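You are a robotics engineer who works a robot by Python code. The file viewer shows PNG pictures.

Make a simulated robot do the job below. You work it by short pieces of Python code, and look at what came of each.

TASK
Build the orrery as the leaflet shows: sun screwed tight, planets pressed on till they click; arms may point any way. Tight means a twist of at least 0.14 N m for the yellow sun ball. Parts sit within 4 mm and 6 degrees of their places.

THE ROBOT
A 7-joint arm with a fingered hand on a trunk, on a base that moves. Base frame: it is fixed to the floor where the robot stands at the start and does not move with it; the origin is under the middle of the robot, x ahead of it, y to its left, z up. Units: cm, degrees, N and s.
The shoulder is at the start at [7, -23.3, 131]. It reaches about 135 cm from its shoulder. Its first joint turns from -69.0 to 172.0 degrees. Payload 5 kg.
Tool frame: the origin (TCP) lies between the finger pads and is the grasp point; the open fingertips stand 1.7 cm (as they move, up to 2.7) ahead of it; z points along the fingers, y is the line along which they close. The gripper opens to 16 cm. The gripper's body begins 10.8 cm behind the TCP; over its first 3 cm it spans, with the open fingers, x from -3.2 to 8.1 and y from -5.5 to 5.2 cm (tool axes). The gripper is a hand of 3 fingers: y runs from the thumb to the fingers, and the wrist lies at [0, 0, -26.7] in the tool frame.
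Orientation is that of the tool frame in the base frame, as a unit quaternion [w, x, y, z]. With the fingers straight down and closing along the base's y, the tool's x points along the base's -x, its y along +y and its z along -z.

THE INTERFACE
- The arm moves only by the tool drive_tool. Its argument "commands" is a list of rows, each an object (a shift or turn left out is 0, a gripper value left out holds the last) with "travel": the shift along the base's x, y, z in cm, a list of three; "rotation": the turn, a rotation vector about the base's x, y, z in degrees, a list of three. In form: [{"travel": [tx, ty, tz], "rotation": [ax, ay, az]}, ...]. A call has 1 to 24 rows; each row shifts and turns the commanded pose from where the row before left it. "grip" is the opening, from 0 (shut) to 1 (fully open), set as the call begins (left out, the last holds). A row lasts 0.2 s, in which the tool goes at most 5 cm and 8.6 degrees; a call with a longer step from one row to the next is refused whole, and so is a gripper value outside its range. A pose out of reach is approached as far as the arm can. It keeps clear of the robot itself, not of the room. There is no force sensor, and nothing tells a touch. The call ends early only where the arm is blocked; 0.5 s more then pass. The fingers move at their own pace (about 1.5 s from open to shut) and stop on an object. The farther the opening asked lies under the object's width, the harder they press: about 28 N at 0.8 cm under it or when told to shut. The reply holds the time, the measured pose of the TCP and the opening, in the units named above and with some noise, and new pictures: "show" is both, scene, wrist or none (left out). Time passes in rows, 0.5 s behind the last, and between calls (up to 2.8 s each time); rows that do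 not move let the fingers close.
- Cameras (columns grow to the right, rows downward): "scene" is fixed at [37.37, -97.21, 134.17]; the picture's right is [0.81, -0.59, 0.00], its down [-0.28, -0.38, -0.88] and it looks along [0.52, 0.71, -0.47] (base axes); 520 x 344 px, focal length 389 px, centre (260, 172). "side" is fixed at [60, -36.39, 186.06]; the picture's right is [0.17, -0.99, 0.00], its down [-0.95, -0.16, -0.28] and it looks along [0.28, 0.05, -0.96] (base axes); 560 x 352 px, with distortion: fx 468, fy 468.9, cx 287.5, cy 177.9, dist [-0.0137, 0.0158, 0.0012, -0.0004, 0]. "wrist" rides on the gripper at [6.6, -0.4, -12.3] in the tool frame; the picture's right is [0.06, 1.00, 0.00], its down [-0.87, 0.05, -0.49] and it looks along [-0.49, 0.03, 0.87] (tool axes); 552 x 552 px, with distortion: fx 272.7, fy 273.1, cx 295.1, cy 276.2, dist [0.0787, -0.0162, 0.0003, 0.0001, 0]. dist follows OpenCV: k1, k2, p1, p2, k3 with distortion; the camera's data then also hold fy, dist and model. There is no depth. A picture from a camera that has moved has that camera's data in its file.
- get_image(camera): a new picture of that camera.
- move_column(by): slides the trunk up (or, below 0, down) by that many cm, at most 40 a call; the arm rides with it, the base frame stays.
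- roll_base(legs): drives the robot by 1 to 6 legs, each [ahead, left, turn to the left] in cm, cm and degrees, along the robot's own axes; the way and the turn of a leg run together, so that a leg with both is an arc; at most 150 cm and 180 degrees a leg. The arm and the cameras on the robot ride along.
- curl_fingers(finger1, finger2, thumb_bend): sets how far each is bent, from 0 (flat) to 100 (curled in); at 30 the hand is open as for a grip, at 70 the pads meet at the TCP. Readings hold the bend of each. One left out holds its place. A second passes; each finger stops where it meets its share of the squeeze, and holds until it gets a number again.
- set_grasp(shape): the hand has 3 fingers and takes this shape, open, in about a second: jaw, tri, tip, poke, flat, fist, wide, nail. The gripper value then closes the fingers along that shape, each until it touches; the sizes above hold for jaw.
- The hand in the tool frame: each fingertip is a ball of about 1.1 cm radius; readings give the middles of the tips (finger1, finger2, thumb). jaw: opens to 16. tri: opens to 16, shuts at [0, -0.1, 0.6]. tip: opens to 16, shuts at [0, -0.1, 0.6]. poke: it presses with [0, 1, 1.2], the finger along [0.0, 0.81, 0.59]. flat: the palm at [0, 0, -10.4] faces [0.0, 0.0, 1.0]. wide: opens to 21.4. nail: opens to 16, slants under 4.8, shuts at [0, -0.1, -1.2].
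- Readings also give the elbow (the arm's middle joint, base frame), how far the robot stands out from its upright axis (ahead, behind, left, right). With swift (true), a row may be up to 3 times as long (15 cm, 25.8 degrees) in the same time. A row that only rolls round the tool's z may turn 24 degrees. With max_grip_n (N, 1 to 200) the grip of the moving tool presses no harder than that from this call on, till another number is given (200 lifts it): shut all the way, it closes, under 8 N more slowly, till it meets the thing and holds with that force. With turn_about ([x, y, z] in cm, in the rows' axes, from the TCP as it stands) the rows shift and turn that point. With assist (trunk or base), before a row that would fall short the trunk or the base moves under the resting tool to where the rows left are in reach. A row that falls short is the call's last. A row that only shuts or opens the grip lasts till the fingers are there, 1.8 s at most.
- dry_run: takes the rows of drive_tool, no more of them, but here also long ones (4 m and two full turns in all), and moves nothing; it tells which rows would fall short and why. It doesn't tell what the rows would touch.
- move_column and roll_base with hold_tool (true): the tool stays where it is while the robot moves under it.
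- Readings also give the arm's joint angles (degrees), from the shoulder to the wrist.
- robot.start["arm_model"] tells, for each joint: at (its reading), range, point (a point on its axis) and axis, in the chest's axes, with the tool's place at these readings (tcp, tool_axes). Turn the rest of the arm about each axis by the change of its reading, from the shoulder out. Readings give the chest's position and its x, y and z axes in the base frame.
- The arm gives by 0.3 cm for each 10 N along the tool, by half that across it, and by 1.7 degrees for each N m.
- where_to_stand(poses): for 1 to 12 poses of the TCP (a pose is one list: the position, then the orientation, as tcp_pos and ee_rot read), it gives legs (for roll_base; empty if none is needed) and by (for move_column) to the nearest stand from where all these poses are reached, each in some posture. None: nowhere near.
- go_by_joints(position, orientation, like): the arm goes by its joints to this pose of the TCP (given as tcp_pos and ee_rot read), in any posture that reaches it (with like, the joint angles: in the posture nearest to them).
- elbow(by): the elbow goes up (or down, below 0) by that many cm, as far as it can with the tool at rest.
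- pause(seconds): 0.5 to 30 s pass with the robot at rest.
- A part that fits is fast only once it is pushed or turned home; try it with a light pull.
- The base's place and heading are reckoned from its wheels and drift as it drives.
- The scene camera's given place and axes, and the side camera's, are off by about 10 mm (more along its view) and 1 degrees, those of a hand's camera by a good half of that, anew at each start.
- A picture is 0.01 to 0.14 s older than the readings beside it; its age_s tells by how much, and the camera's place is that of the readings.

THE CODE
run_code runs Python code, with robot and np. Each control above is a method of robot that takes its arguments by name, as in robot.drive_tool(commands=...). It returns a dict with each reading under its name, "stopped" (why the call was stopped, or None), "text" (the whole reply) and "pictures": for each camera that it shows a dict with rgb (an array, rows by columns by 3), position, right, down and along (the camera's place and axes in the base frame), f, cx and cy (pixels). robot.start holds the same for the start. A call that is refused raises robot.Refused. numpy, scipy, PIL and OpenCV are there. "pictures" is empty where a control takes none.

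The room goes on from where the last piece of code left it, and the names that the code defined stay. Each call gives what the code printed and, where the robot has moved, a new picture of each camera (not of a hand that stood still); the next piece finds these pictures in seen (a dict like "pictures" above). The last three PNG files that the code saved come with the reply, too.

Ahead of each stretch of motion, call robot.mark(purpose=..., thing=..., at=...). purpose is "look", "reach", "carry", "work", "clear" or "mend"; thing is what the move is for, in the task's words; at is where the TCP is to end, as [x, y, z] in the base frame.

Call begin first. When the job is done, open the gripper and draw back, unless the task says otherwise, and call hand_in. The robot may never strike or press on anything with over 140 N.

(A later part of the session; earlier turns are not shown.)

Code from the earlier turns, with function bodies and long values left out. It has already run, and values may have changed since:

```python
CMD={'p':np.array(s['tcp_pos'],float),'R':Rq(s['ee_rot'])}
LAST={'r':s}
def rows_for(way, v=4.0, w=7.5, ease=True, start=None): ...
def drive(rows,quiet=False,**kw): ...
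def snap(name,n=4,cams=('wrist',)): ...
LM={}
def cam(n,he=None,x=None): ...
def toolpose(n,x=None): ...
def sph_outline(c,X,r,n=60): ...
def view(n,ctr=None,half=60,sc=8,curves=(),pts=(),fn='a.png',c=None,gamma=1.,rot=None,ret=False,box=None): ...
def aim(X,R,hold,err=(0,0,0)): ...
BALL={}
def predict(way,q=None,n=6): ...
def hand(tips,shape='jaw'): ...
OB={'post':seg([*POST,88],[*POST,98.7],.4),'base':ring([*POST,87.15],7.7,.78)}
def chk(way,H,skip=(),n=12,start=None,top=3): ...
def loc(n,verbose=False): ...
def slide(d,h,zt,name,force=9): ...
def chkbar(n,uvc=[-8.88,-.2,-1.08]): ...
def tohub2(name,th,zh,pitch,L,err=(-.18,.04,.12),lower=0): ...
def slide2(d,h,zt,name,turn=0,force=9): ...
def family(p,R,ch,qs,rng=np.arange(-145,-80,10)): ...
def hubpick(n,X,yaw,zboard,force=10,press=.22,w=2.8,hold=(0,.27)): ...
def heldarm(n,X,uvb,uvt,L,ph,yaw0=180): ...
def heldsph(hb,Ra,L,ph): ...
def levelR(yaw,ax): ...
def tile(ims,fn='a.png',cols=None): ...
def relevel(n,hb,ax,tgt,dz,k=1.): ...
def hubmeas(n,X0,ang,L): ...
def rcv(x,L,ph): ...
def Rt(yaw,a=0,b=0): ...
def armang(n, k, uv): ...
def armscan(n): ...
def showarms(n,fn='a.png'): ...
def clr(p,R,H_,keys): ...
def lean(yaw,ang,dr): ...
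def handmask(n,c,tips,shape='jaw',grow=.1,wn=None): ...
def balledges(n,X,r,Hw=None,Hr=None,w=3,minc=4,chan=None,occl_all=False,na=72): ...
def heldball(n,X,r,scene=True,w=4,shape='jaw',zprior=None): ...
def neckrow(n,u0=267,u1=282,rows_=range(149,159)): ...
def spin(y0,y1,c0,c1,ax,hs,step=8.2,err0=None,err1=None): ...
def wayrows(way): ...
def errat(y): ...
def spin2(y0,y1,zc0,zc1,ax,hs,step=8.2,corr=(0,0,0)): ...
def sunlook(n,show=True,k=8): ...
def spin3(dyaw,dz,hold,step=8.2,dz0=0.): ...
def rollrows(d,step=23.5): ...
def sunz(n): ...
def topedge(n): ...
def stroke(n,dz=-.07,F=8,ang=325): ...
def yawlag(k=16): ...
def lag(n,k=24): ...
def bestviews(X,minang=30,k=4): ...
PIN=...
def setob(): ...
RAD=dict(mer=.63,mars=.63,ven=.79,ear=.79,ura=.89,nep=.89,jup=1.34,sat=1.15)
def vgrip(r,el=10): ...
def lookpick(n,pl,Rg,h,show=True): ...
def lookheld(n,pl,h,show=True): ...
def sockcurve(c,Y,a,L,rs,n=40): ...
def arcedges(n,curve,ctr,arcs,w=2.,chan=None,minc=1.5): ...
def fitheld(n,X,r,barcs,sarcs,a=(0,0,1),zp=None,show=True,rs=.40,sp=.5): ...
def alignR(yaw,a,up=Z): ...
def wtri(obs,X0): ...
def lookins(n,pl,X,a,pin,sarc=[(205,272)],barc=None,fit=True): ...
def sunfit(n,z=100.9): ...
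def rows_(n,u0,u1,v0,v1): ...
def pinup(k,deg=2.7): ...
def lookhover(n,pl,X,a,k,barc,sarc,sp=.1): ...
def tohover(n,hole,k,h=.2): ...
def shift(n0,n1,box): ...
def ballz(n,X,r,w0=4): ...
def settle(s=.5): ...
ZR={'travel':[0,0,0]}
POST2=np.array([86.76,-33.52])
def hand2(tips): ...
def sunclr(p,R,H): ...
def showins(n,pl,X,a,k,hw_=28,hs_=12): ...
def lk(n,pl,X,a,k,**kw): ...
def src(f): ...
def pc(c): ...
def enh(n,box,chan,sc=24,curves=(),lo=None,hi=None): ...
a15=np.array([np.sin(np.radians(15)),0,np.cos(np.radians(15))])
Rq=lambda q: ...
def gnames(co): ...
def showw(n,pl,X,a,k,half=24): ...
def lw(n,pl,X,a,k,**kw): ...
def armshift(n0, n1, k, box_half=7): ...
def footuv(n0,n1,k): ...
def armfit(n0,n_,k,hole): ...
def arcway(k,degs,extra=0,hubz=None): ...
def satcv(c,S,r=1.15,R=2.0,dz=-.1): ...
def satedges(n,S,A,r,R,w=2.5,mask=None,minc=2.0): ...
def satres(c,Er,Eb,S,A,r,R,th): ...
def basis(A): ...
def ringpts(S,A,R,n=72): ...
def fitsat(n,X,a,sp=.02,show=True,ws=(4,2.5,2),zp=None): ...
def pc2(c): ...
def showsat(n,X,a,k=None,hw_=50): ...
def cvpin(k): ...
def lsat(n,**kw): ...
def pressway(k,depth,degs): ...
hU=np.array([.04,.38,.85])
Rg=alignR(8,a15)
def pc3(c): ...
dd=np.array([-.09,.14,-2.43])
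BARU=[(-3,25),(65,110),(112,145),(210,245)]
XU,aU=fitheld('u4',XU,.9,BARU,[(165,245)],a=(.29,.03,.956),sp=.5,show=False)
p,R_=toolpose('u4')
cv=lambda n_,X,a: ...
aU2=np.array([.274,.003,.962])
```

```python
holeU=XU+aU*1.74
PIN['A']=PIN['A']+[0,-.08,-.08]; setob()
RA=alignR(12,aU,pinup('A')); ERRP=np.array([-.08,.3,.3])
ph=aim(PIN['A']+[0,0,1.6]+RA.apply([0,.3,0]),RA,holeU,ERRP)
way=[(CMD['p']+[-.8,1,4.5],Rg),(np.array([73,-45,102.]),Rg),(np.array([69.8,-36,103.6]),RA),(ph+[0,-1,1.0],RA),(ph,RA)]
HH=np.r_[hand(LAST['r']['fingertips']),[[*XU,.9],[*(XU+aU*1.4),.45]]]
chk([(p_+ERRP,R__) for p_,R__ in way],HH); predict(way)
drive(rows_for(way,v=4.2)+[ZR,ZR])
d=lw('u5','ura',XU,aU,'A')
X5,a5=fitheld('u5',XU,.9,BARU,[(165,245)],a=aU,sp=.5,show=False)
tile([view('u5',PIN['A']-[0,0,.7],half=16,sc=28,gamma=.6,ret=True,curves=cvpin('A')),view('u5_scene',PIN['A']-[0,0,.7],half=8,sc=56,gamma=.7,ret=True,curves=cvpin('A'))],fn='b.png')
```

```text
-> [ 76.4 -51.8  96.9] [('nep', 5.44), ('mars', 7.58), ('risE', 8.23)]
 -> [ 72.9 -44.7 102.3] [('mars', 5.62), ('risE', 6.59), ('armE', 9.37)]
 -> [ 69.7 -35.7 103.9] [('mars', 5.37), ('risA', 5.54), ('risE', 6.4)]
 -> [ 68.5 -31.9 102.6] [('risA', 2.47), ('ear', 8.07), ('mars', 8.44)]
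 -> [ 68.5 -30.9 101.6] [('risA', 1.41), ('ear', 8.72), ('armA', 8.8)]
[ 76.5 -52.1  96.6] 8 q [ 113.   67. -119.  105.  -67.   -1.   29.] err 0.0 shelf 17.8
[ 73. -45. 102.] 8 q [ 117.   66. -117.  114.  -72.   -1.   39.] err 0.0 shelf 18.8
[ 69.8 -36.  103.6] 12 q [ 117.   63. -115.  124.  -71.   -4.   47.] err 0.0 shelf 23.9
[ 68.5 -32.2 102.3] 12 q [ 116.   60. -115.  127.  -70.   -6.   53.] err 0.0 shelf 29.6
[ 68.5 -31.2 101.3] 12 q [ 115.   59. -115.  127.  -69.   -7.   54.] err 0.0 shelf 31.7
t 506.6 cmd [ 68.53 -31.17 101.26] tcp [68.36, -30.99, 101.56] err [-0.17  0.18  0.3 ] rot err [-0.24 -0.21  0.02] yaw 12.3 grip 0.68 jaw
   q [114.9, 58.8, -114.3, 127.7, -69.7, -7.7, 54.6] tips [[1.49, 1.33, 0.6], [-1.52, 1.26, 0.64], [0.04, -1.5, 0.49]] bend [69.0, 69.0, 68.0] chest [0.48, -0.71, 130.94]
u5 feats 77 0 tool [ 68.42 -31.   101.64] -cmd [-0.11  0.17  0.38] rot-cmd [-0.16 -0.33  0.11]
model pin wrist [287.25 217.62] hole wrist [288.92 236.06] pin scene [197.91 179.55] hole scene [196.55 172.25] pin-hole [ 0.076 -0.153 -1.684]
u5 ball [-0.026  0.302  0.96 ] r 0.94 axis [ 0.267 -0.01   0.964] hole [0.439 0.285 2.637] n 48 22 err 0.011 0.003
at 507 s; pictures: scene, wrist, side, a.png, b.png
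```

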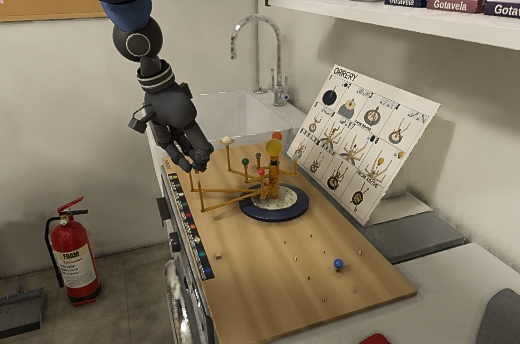

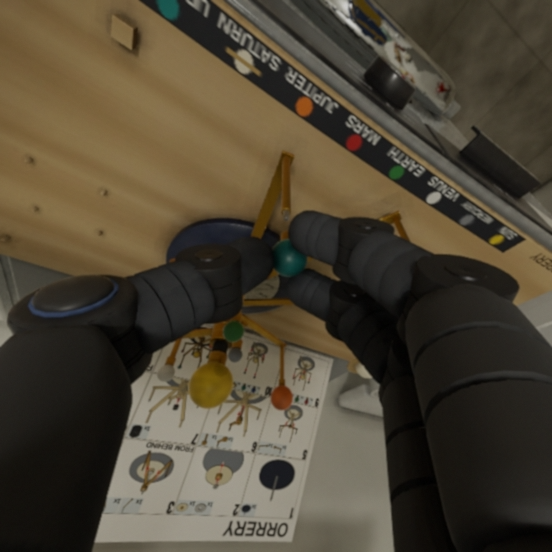

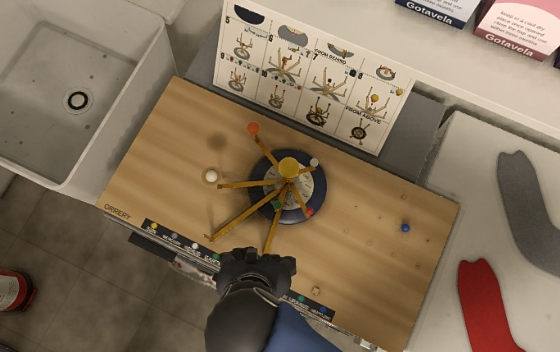

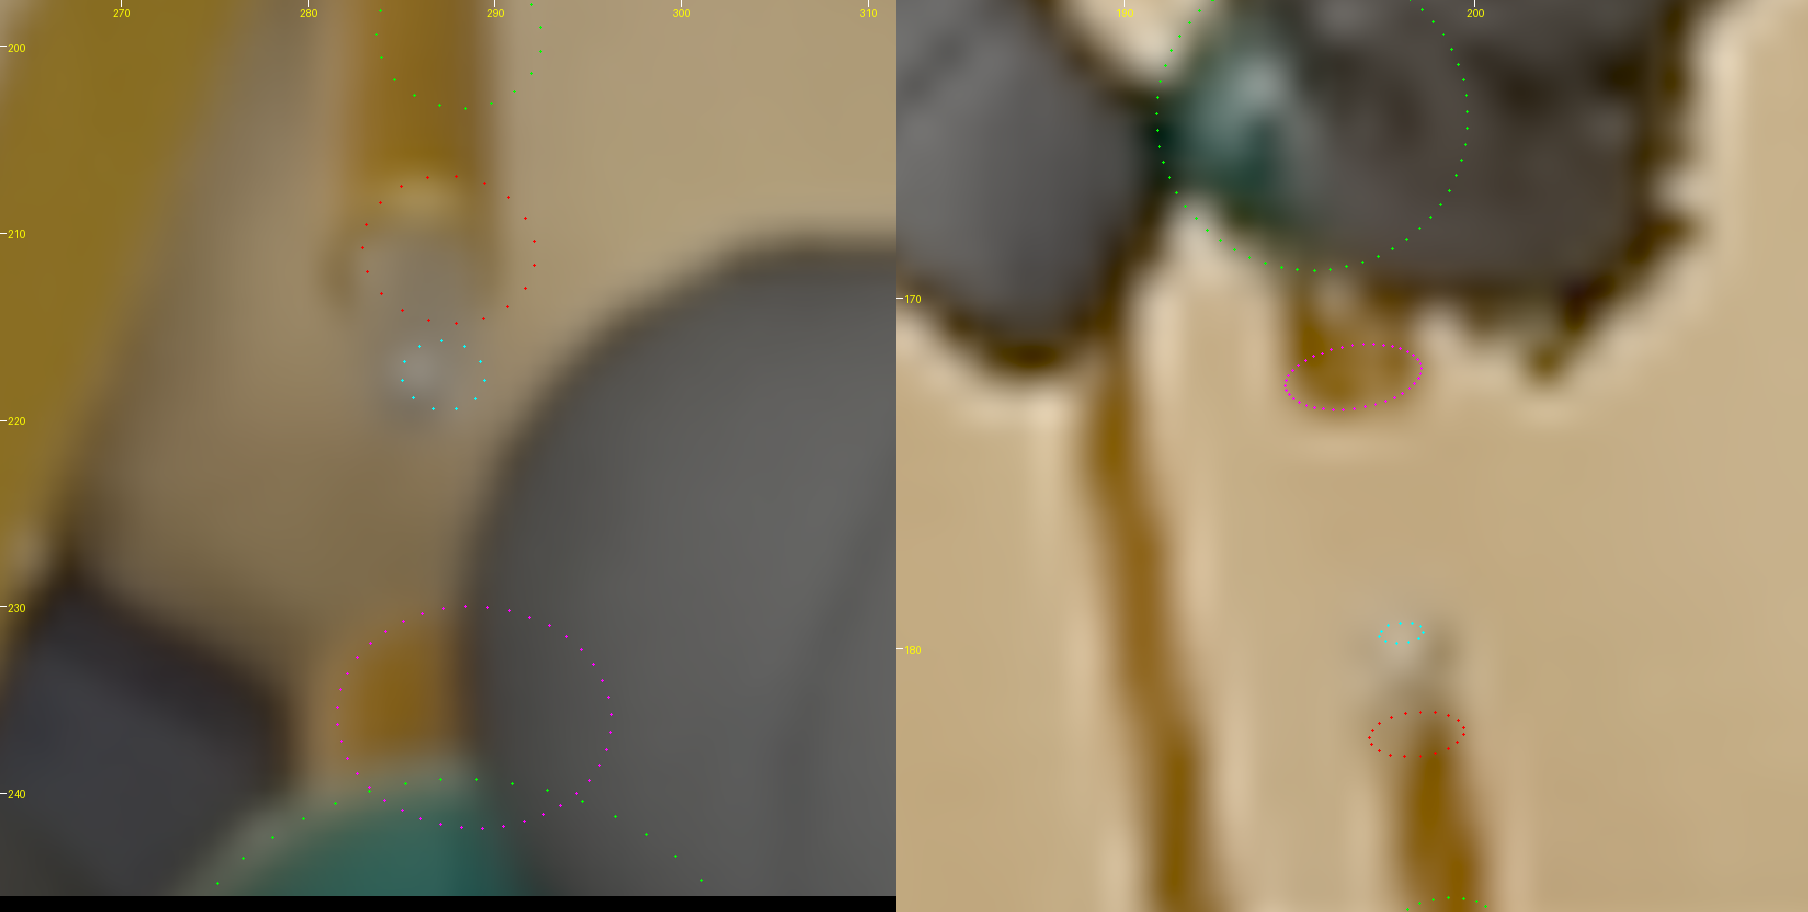

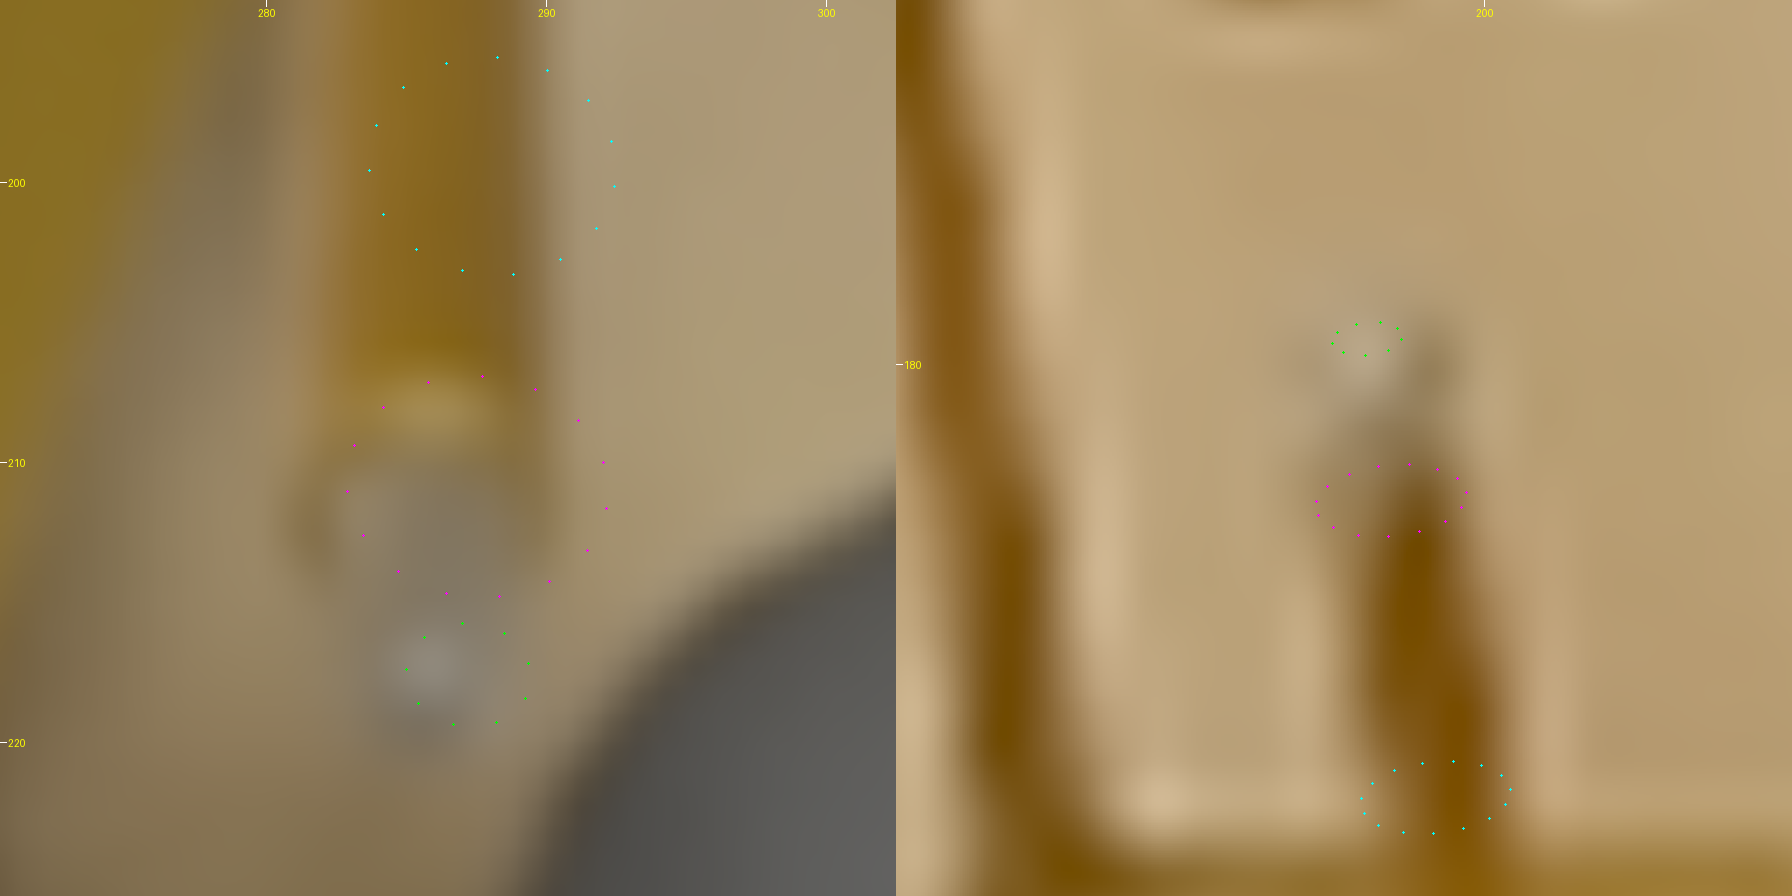

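```python
Sn,res=wtri([('u5',np.array([285.6,211.8]),.4),('u5_scene',np.array([198.45,182.4]),.3)],PIN['A']-pinup('A')*.7); print(Sn,res)
PIN['A']=Sn+pinup('A')*.7; print(PIN['A'],np.linalg.norm(PIN['A'][:2]-POST2))
aU=(aU+a5)/2; aU/=np.linalg.norm(aU); holeU=XU+aU*1.74
tohover('u5',holeU,'A',h=.36); drive([ZR],quiet=True)
d=lw('u6','ura',XU,aU,'A',half=18)
```

```text
[ 68.907 -30.898  96.718] [('u5', [0.04, -0.12]), ('u5_scene', [0.18, -0.18])]
[ 68.874 -30.893  97.418] 18.077848065894
hole [ 68.792 -30.623  99.006] move [ 0.065 -0.267 -1.229]
t 507.5 cmd [ 68.6  -31.44 100.03] tcp [68.4, -31.16, 100.3] err [-0.2   0.28  0.27] rot err [-0.15 -0.2   0.15] yaw 12.4 grip 0.68 jaw
   q [113.7, 59.1, -114.6, 127.4, -69.0, -8.8, 53.8] tips [[1.49, 1.33, 0.6], [-1.52, 1.26, 0.64], [0.04, -1.5, 0.49]] bend [69.0, 69.0, 68.0] chest [0.5, -0.69, 130.94]
u6 feats 77 0 tool [ 68.58 -31.22 100.32] -cmd [-0.01  0.22  0.3 ] rot-cmd [-0.1  -0.28  0.17]
model pin wrist [288.52 231.77] hole wrist [288.99 236.24] pin scene [198.19 179.32] hole scene [198.27 177.98] pin-hole [-0.074 -0.057 -0.271]
at 508 s; pictures: scene, wrist, side, a.png
```

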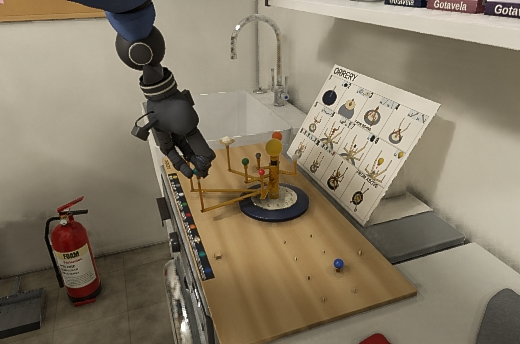

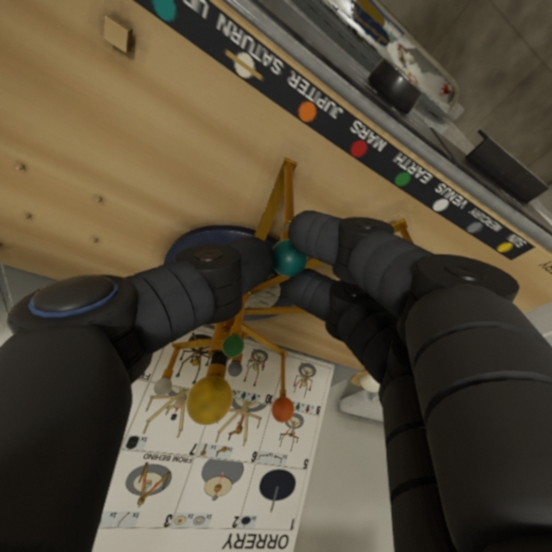

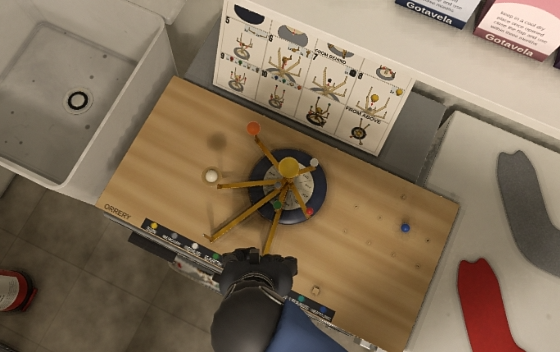

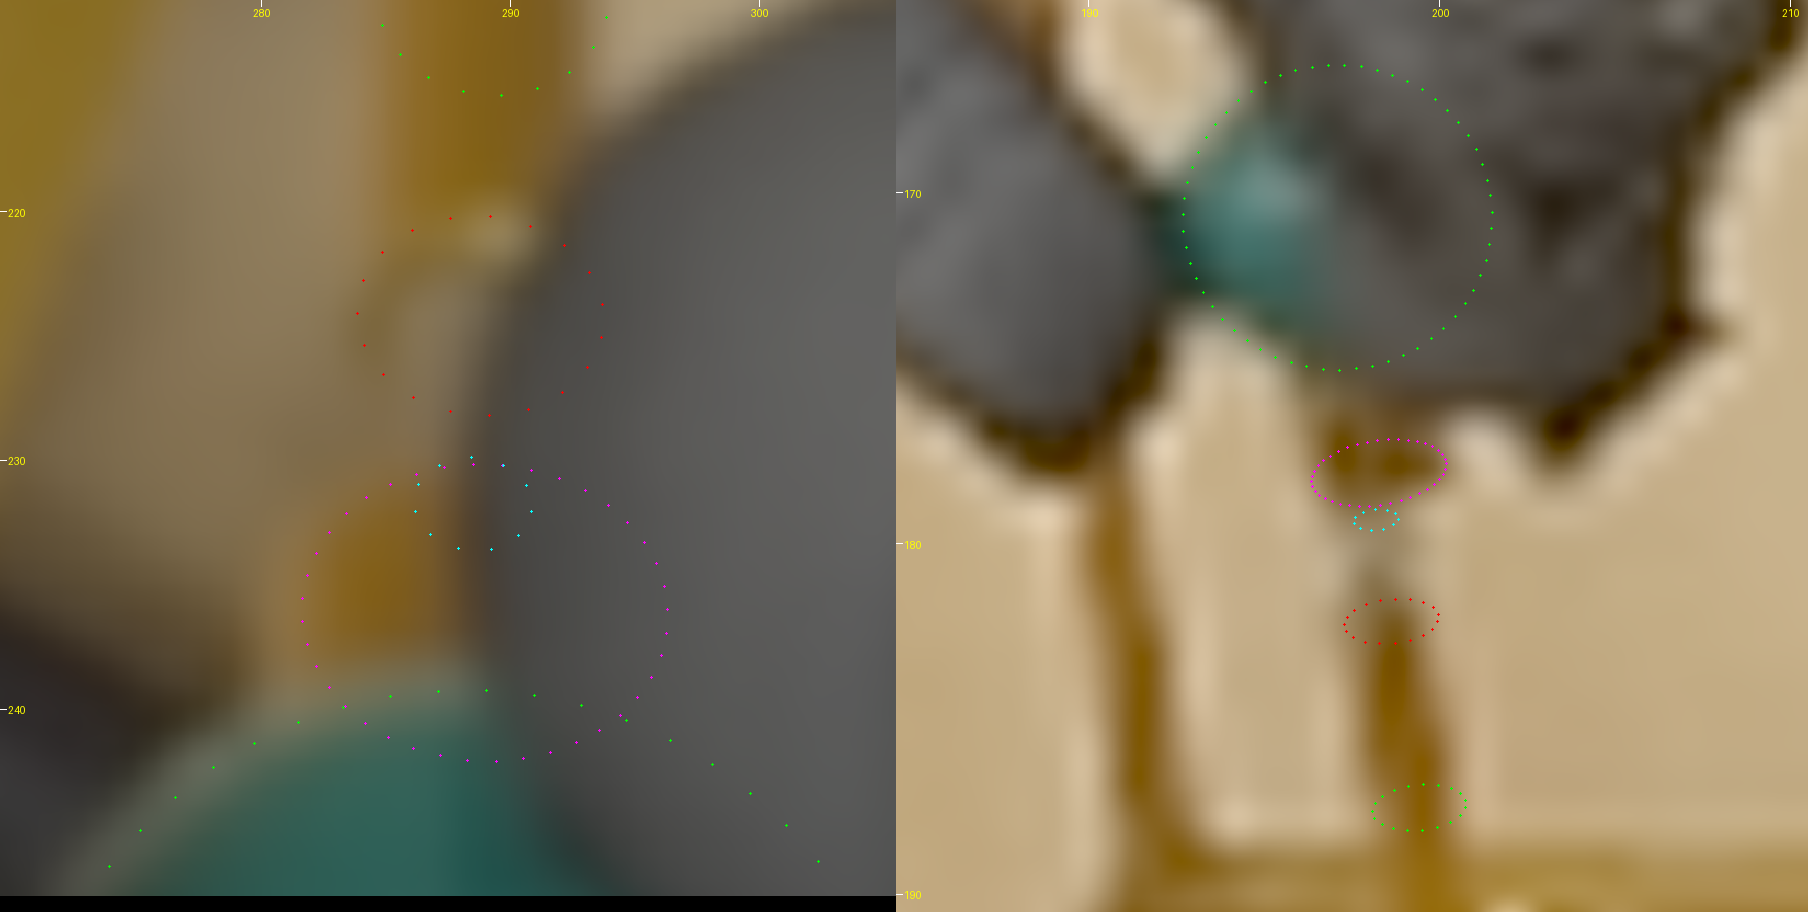

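```python
drive([{'travel':[-.07,-.04,-.08]},ZR,ZR],quiet=True)
d=lw('u7','ura',XU,aU,'A',half=18)
```

```text
u7 feats 77 0 tool [ 68.49 -31.3  100.25] -cmd [-0.04  0.18  0.3 ] rot-cmd [-0.09 -0.29  0.16]
model pin wrist [289.43 234.18] hole wrist [288.99 236.24] pin scene [198.19 179.32] hole scene [198.08 178.54] pin-hole [ 0.018  0.021 -0.201]
at 509 s; pictures: scene, wrist, side, a.png
```

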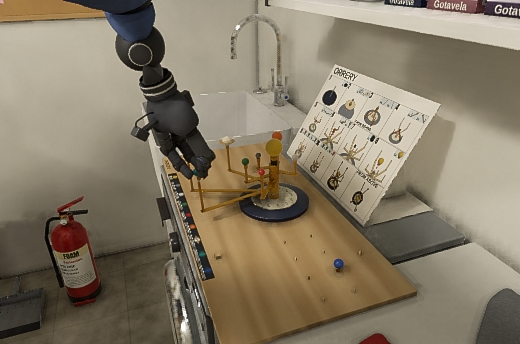

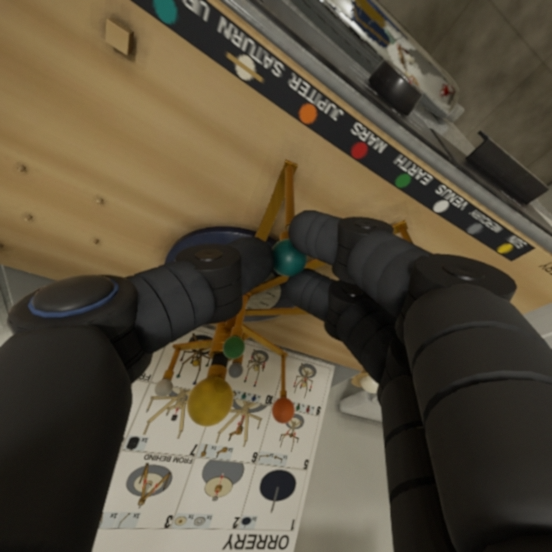

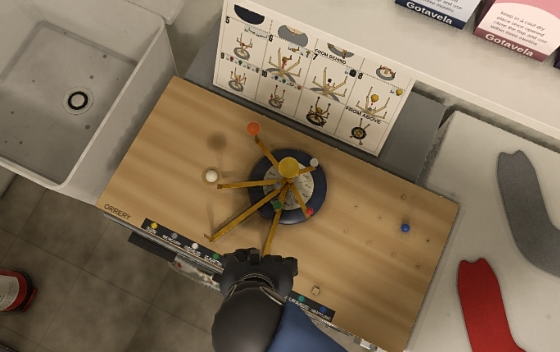

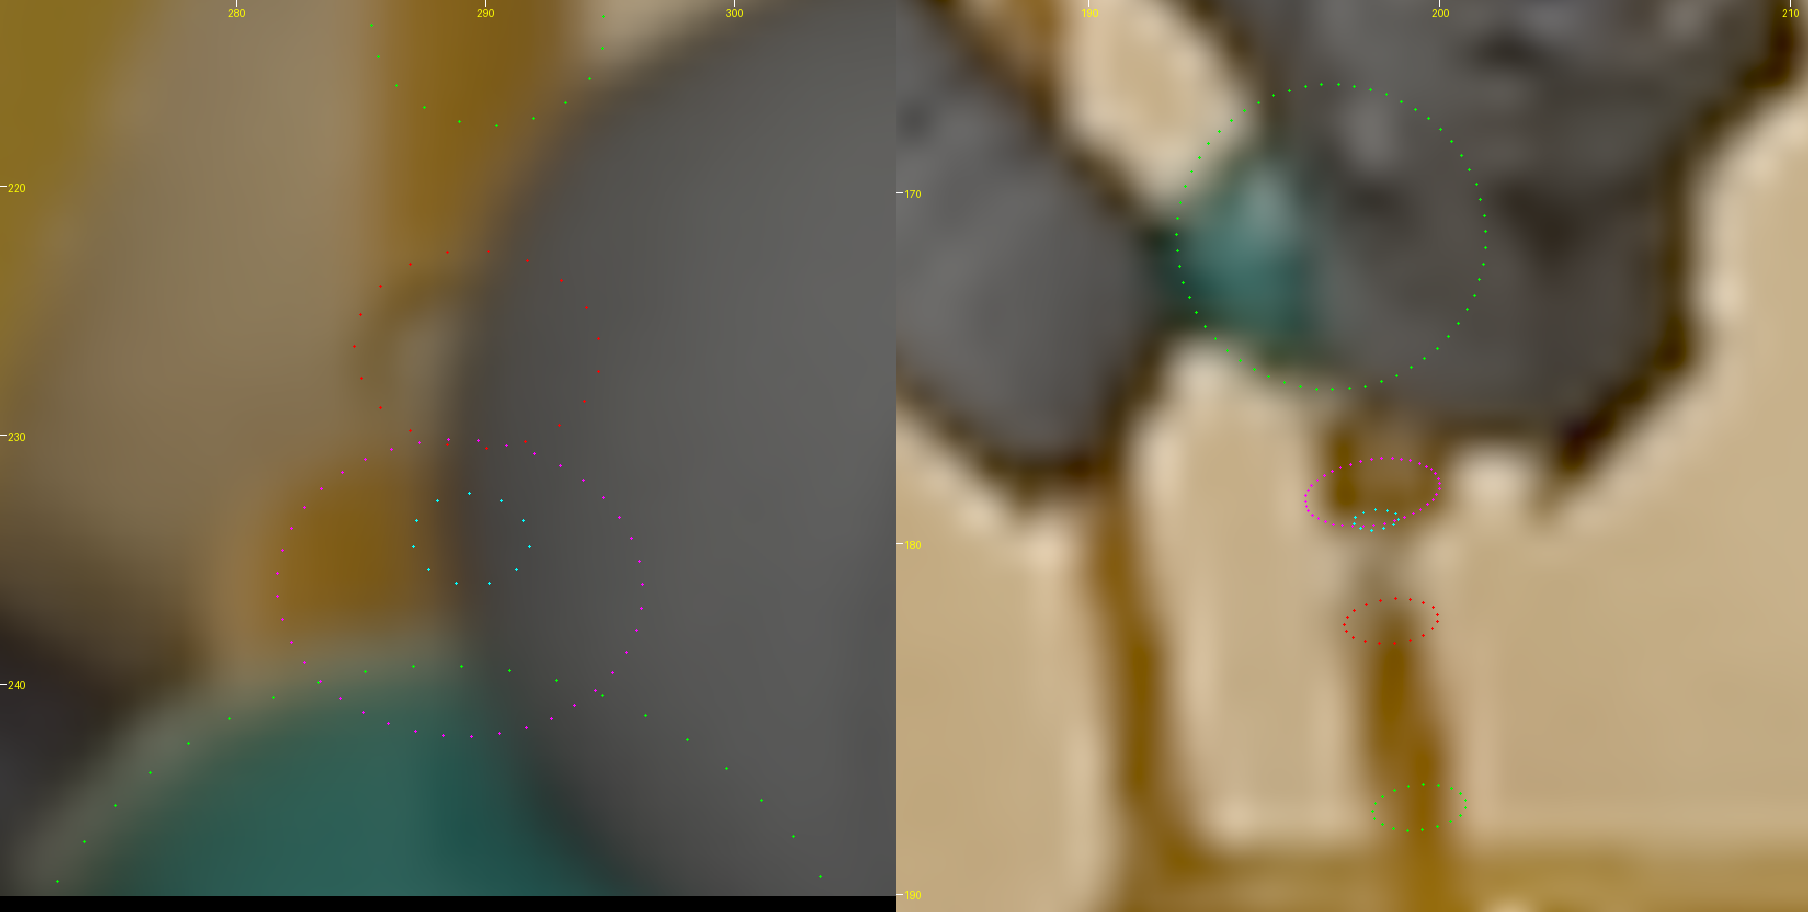

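```python
robot.mark(purpose='work',thing='press Uranus onto its pin',at=[float(x) for x in CMD['p']+[-.5,0,-2.2]])
drive([{'travel':[0,.035,-.1]},{'travel':[.005,0,-.2]},{'travel':[.01,0,-.2]},ZR,ZR],quiet=True)
d=lw('u8','ura',XU,aU,'A',half=18)
print('foot',armshift('u7','u8','A'),'scene arm',shift('u7_scene','u8_scene',(196,203,212,215)),'ball',shift('u7','u8',(274,245,300,272)))
armfit('u7','u8','A',holeU)
```

```text
u8 feats 76 0 tool [ 68.5  -31.31  99.73] -cmd [-0.04  0.13  0.28] rot-cmd [-0.09 -0.24  0.17]
model pin wrist [289.33 240.46] hole wrist [288.99 236.25] pin scene [198.19 179.32] hole scene [198.37 180.76] pin-hole [0.008 0.034 0.326]
foot [-1.6  -0.64] scene arm [0.27 0.31] ball [ 0.05 -0.05]
u8 foot [289.87 173.  ] swing,dip,depth,roll [0.36 0.01 0.32 0.67] [ 0.4 -0.1  0.   0.1 -0.2  0.4]
at 510 s; pictures: scene, wrist, side, a.png
```

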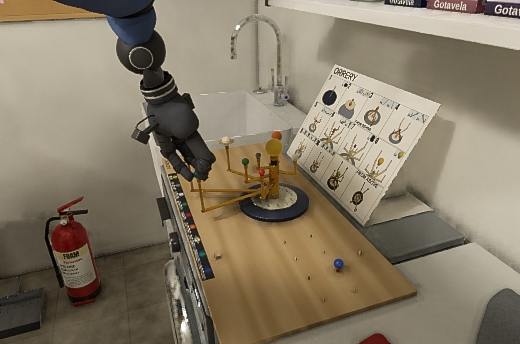

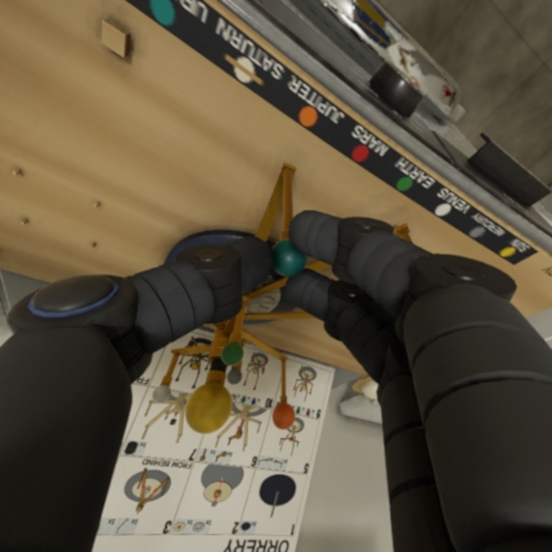

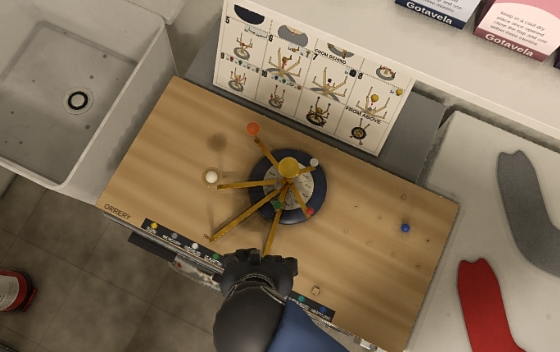

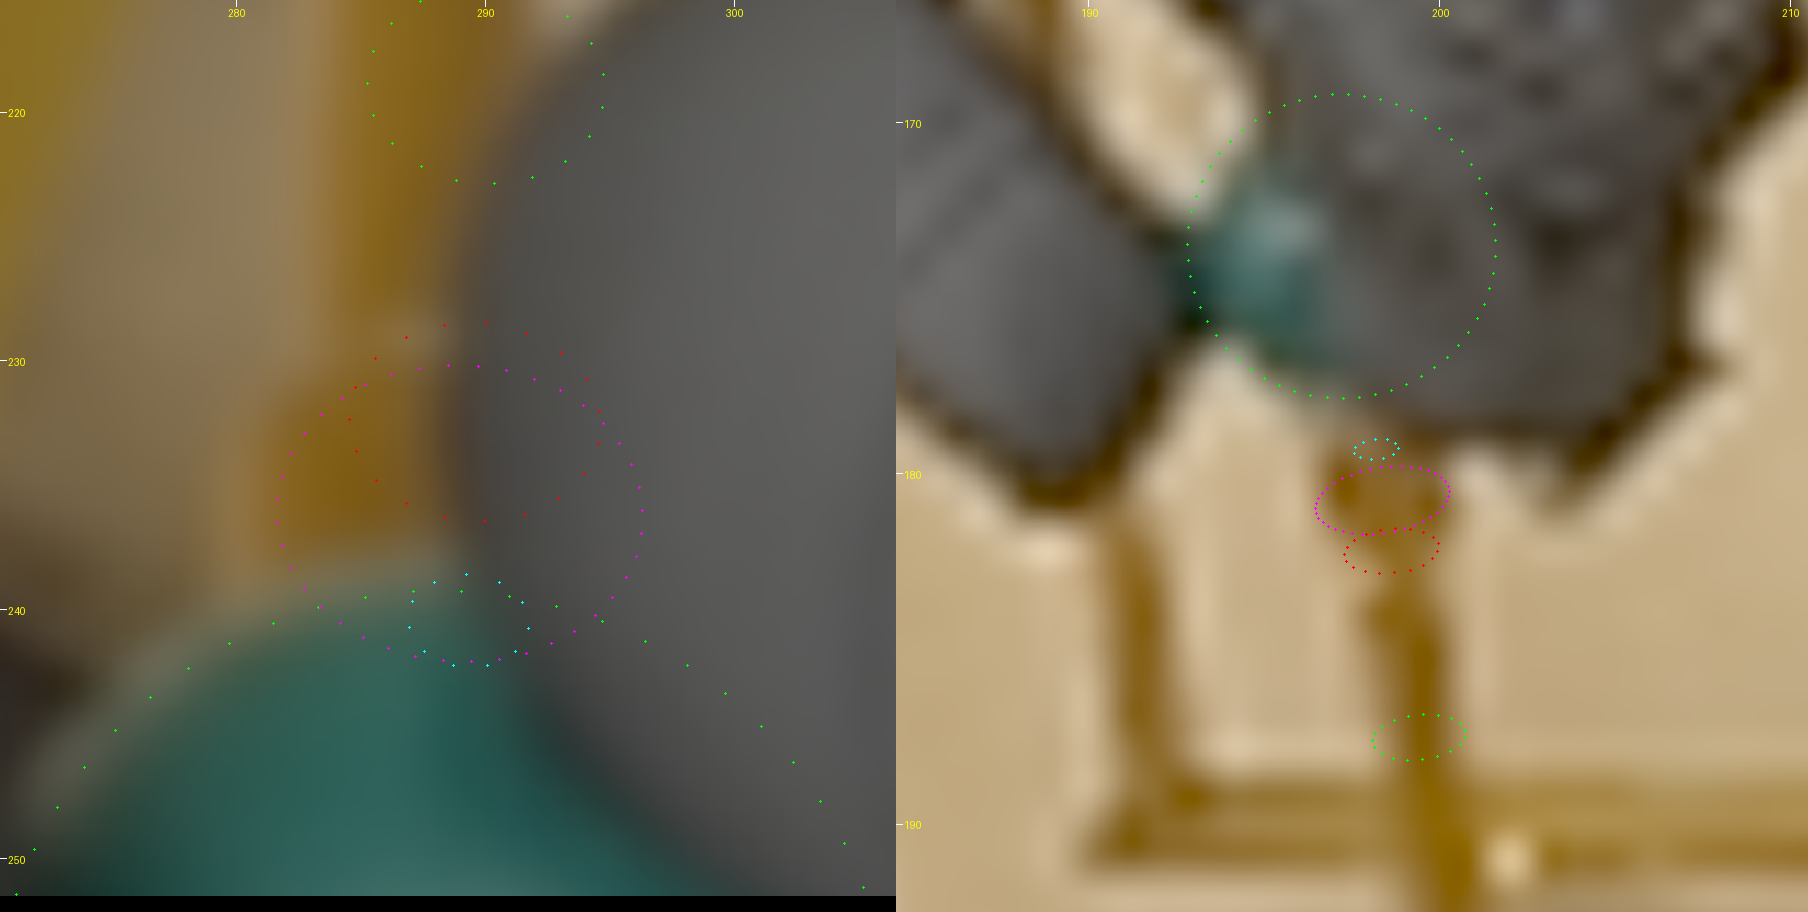

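```python
drive(wayrows(pressway('A',.38,[1.1,2.2,3.2]))+[ZR,ZR])
def pcheck(n0,n,pl,X,a,k,hole,bbox=(274,245,300,272),sc=(230,157)):
    d=lw(n,pl,X,a,k,half=22); armfit(n0,n,k,hole)
    print('ball',shift(n0,n,bbox),'base',shift(n0+'_scene',n+'_scene',(240,200,310,225)),'sun',shift(n0+'_scene',n+'_scene',(264,140,284,166)))
pcheck('u7','u9','ura',XU,aU,'A',holeU)
```

```text
t 511.2 cmd [ 68.13 -31.38  98.04] tcp [68.03, -31.14, 98.33] err [-0.1   0.24  0.29] rot err [-0.06 -0.12  0.16] yaw 12.8 grip 0.59 jaw
   q [111.6, 60.0, -115.1, 129.4, -67.1, -14.7, 53.9] tips [[1.47, 1.33, 0.65], [-1.48, 1.16, 0.63], [-0.04, -1.54, 0.33]] bend [69.0, 69.0, 68.0] chest [0.43, -0.69, 130.94]
u9 feats 68 0 tool [ 68.06 -31.18  98.45] -cmd [-0.07  0.2   0.41] rot-cmd [-0.04 -0.22  0.2 ]
model pin wrist [284.16 261.32] hole wrist [289.   236.25] pin scene [198.19 179.32] hole scene [197.35 186.21] pin-hole [ 0.308 -0.081  1.587]
u9 foot [290.08 174.74] swing,dip,depth,roll [0.01 3.33 0.53 0.41] [ 0.5 -0.1  0.   0.1 -0.2  0.3]
ball [0.11 0.02] base [-0.    0.02] sun [-0.03 -0.  ]
at 511 s; pictures: scene, wrist, side, a.png
```

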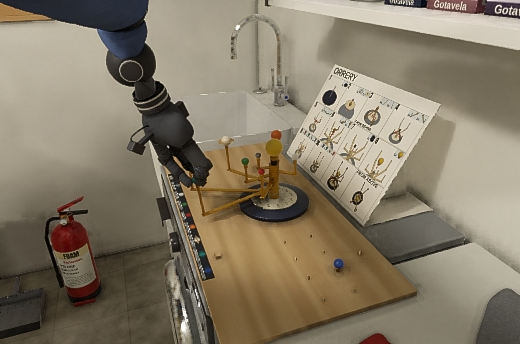

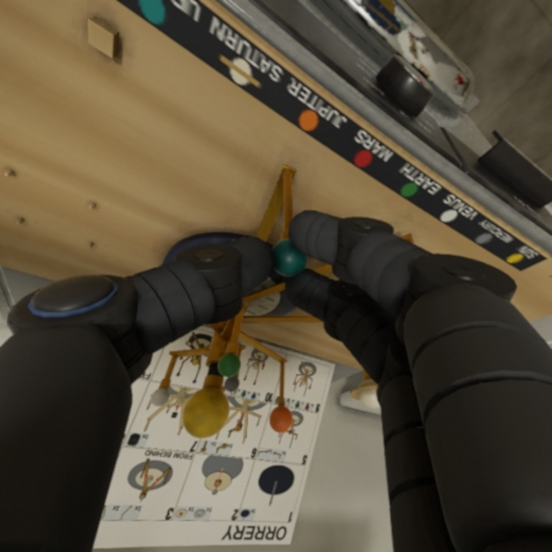

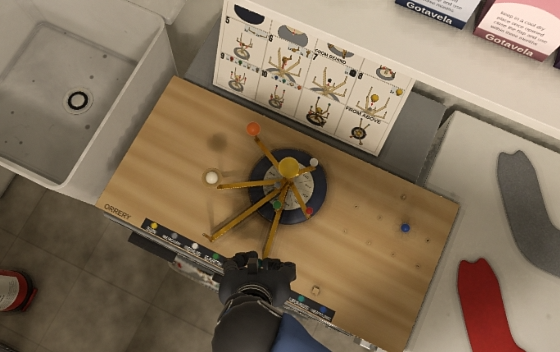

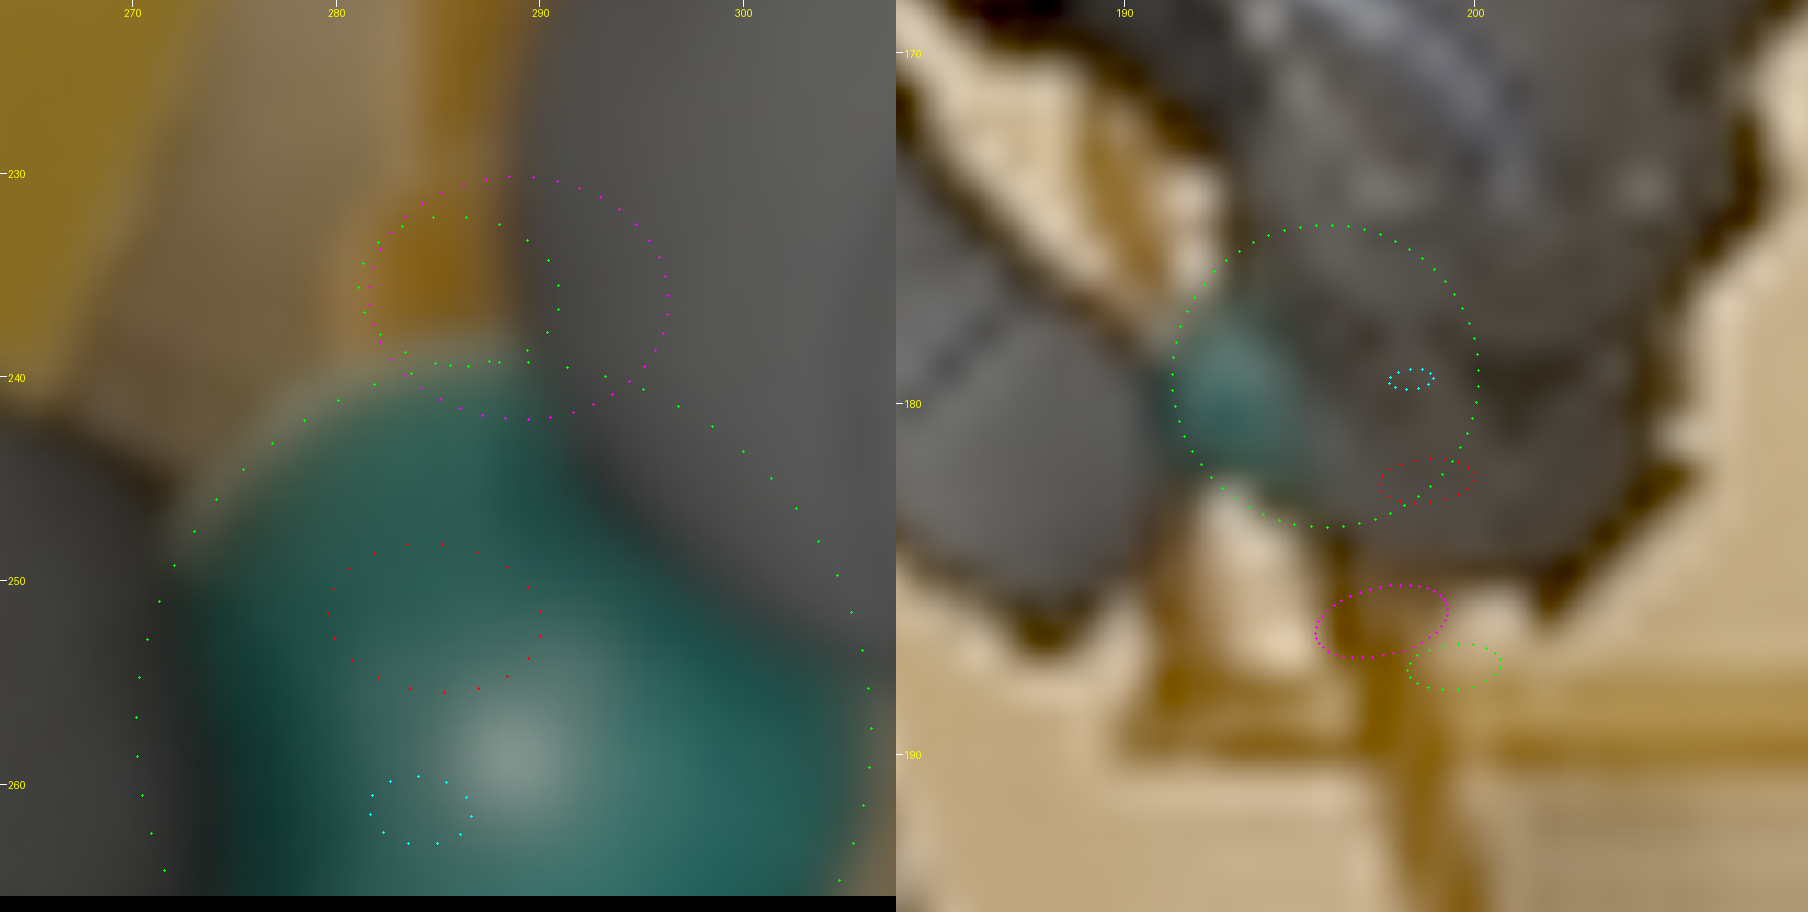

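```python
drive(wayrows(pressway('A',.15,[.4,.8]))+[ZR,ZR])
pcheck('u7','u10','ura',XU,aU,'A',holeU)
```

```text
t 512.1 cmd [ 68.04 -31.37  97.62] tcp [67.93, -31.04, 97.99] err [-0.11  0.33  0.37] rot err [ 0.12 -0.16  0.29] yaw 13.0 grip 0.58 jaw
   q [111.0, 60.3, -115.2, 129.8, -66.5, -16.0, 53.6] tips [[1.47, 1.33, 0.65], [-1.48, 1.16, 0.63], [-0.04, -1.54, 0.33]] bend [69.0, 69.0, 68.0] chest [0.46, -0.64, 130.84]
u10 feats 63 0 tool [ 67.97 -31.12  98.05] -cmd [-0.07  0.25  0.43] rot-cmd [ 0.17 -0.21  0.31]
model pin wrist [282.13 267.75] hole wrist [289.   236.26] pin scene [198.2  179.32] hole scene [197.13 187.79] pin-hole [ 0.365 -0.142  1.976]
u10 foot [289.76 175.23] swing,dip,depth,roll [-0.19  4.36  0.59  0.31] [ 0.1 -0.1  0.   0.  -0.   0.2]
ball [0.25 0.06] base [-0.01  0.05] sun [0.03 0.01]
at 512 s; pictures: scene, wrist, side, a.png
```

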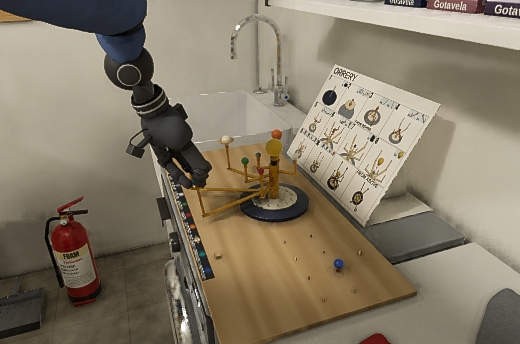

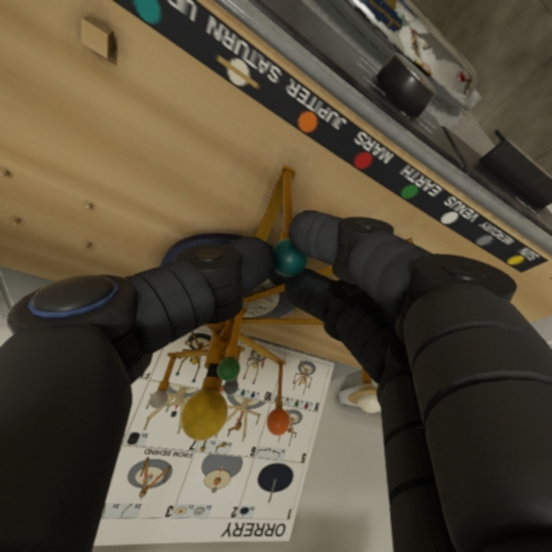

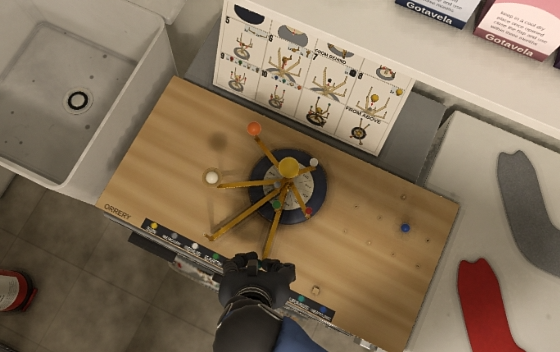

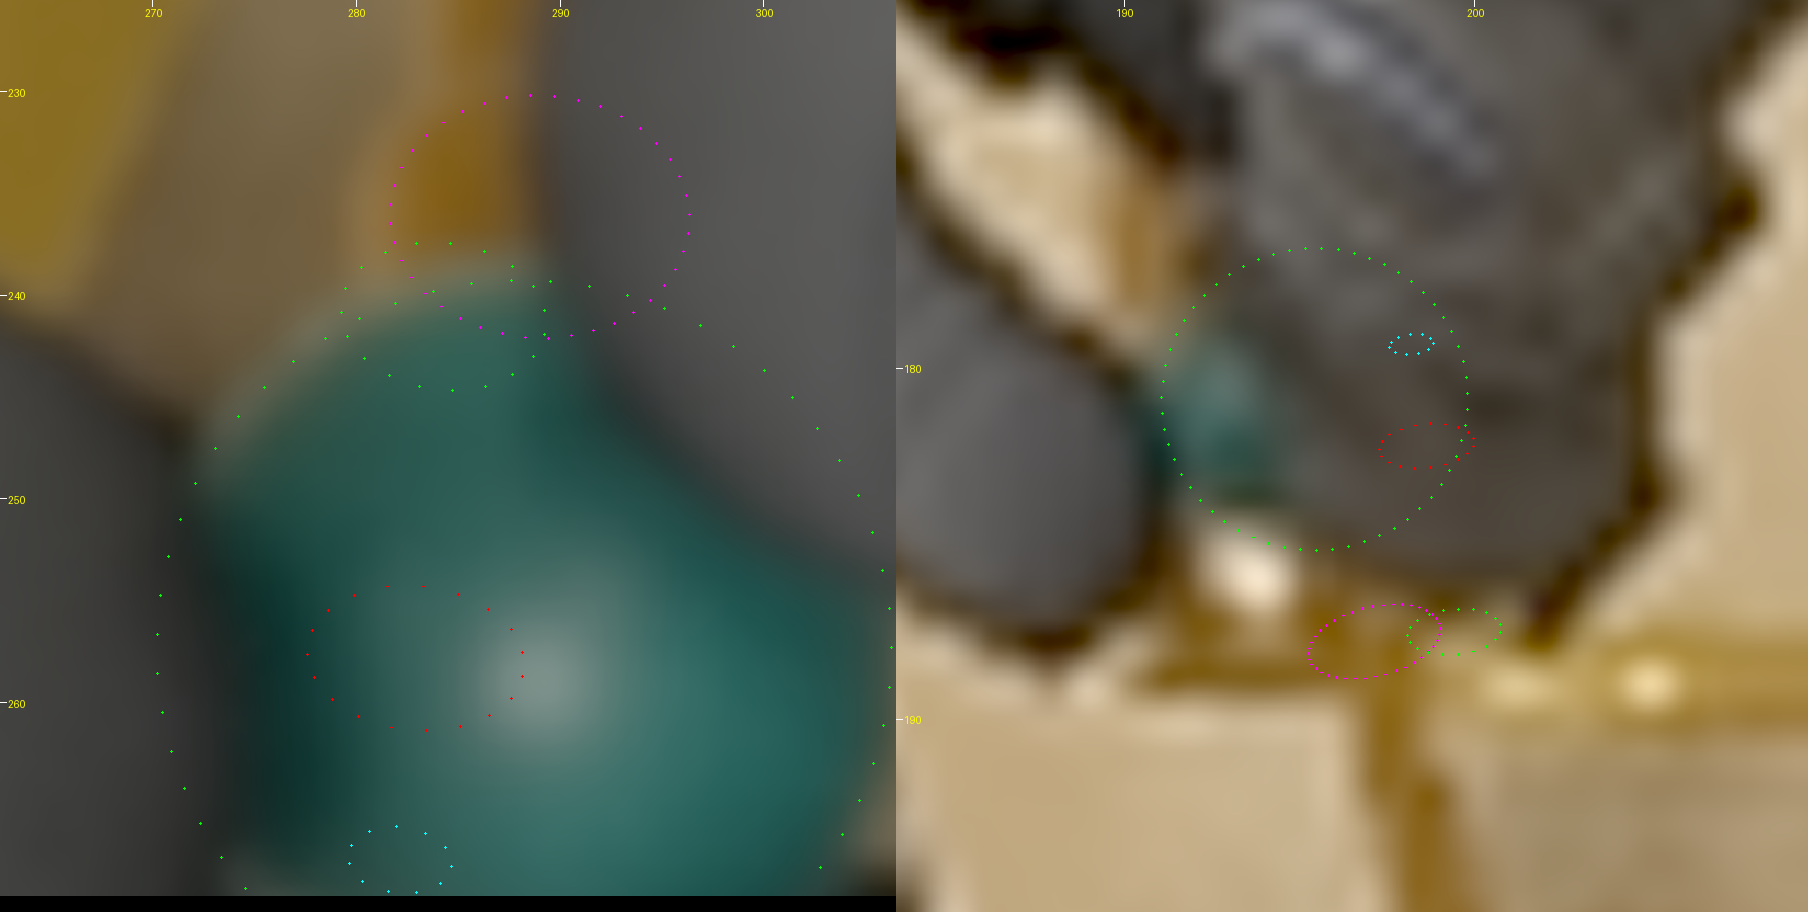

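```python
drive(wayrows(pressway('A',.1,[.35,.7]))+[ZR,ZR])
pcheck('u7','u11','ura',XU,aU,'A',holeU)
```

```text
t 513.0 cmd [ 67.97 -31.36  97.29] tcp [67.79, -30.97, 97.73] err [-0.18  0.39  0.44] rot err [-0.08 -0.08  0.34] yaw 13.2 grip 0.59 jaw
   q [110.7, 60.3, -115.3, 130.2, -66.3, -17.0, 53.7] tips [[1.47, 1.33, 0.65], [-1.48, 1.16, 0.63], [-0.04, -1.54, 0.33]] bend [69.0, 69.0, 68.0] chest [0.48, -0.64, 130.84]
u11 feats 61 0 tool [ 67.86 -31.06  97.76] -cmd [-0.1   0.29  0.47] rot-cmd [-0.03 -0.03  0.41]
model pin wrist [280.17 272.96] hole wrist [289.   236.26] pin scene [198.2  179.32] hole scene [196.82 188.99] pin-hole [ 0.444 -0.187  2.261]
u11 foot [290.53 176.54] swing,dip,depth,roll [-0.42  5.2   0.6  -0.2 ] [ 0.6 -0.1  0.1  0.1 -0.3 -0.1]
ball [0.09 0.06] base [-0.01  0.02] sun [ 0.01 -0.01]
at 513 s; pictures: scene, wrist, side, a.png
```

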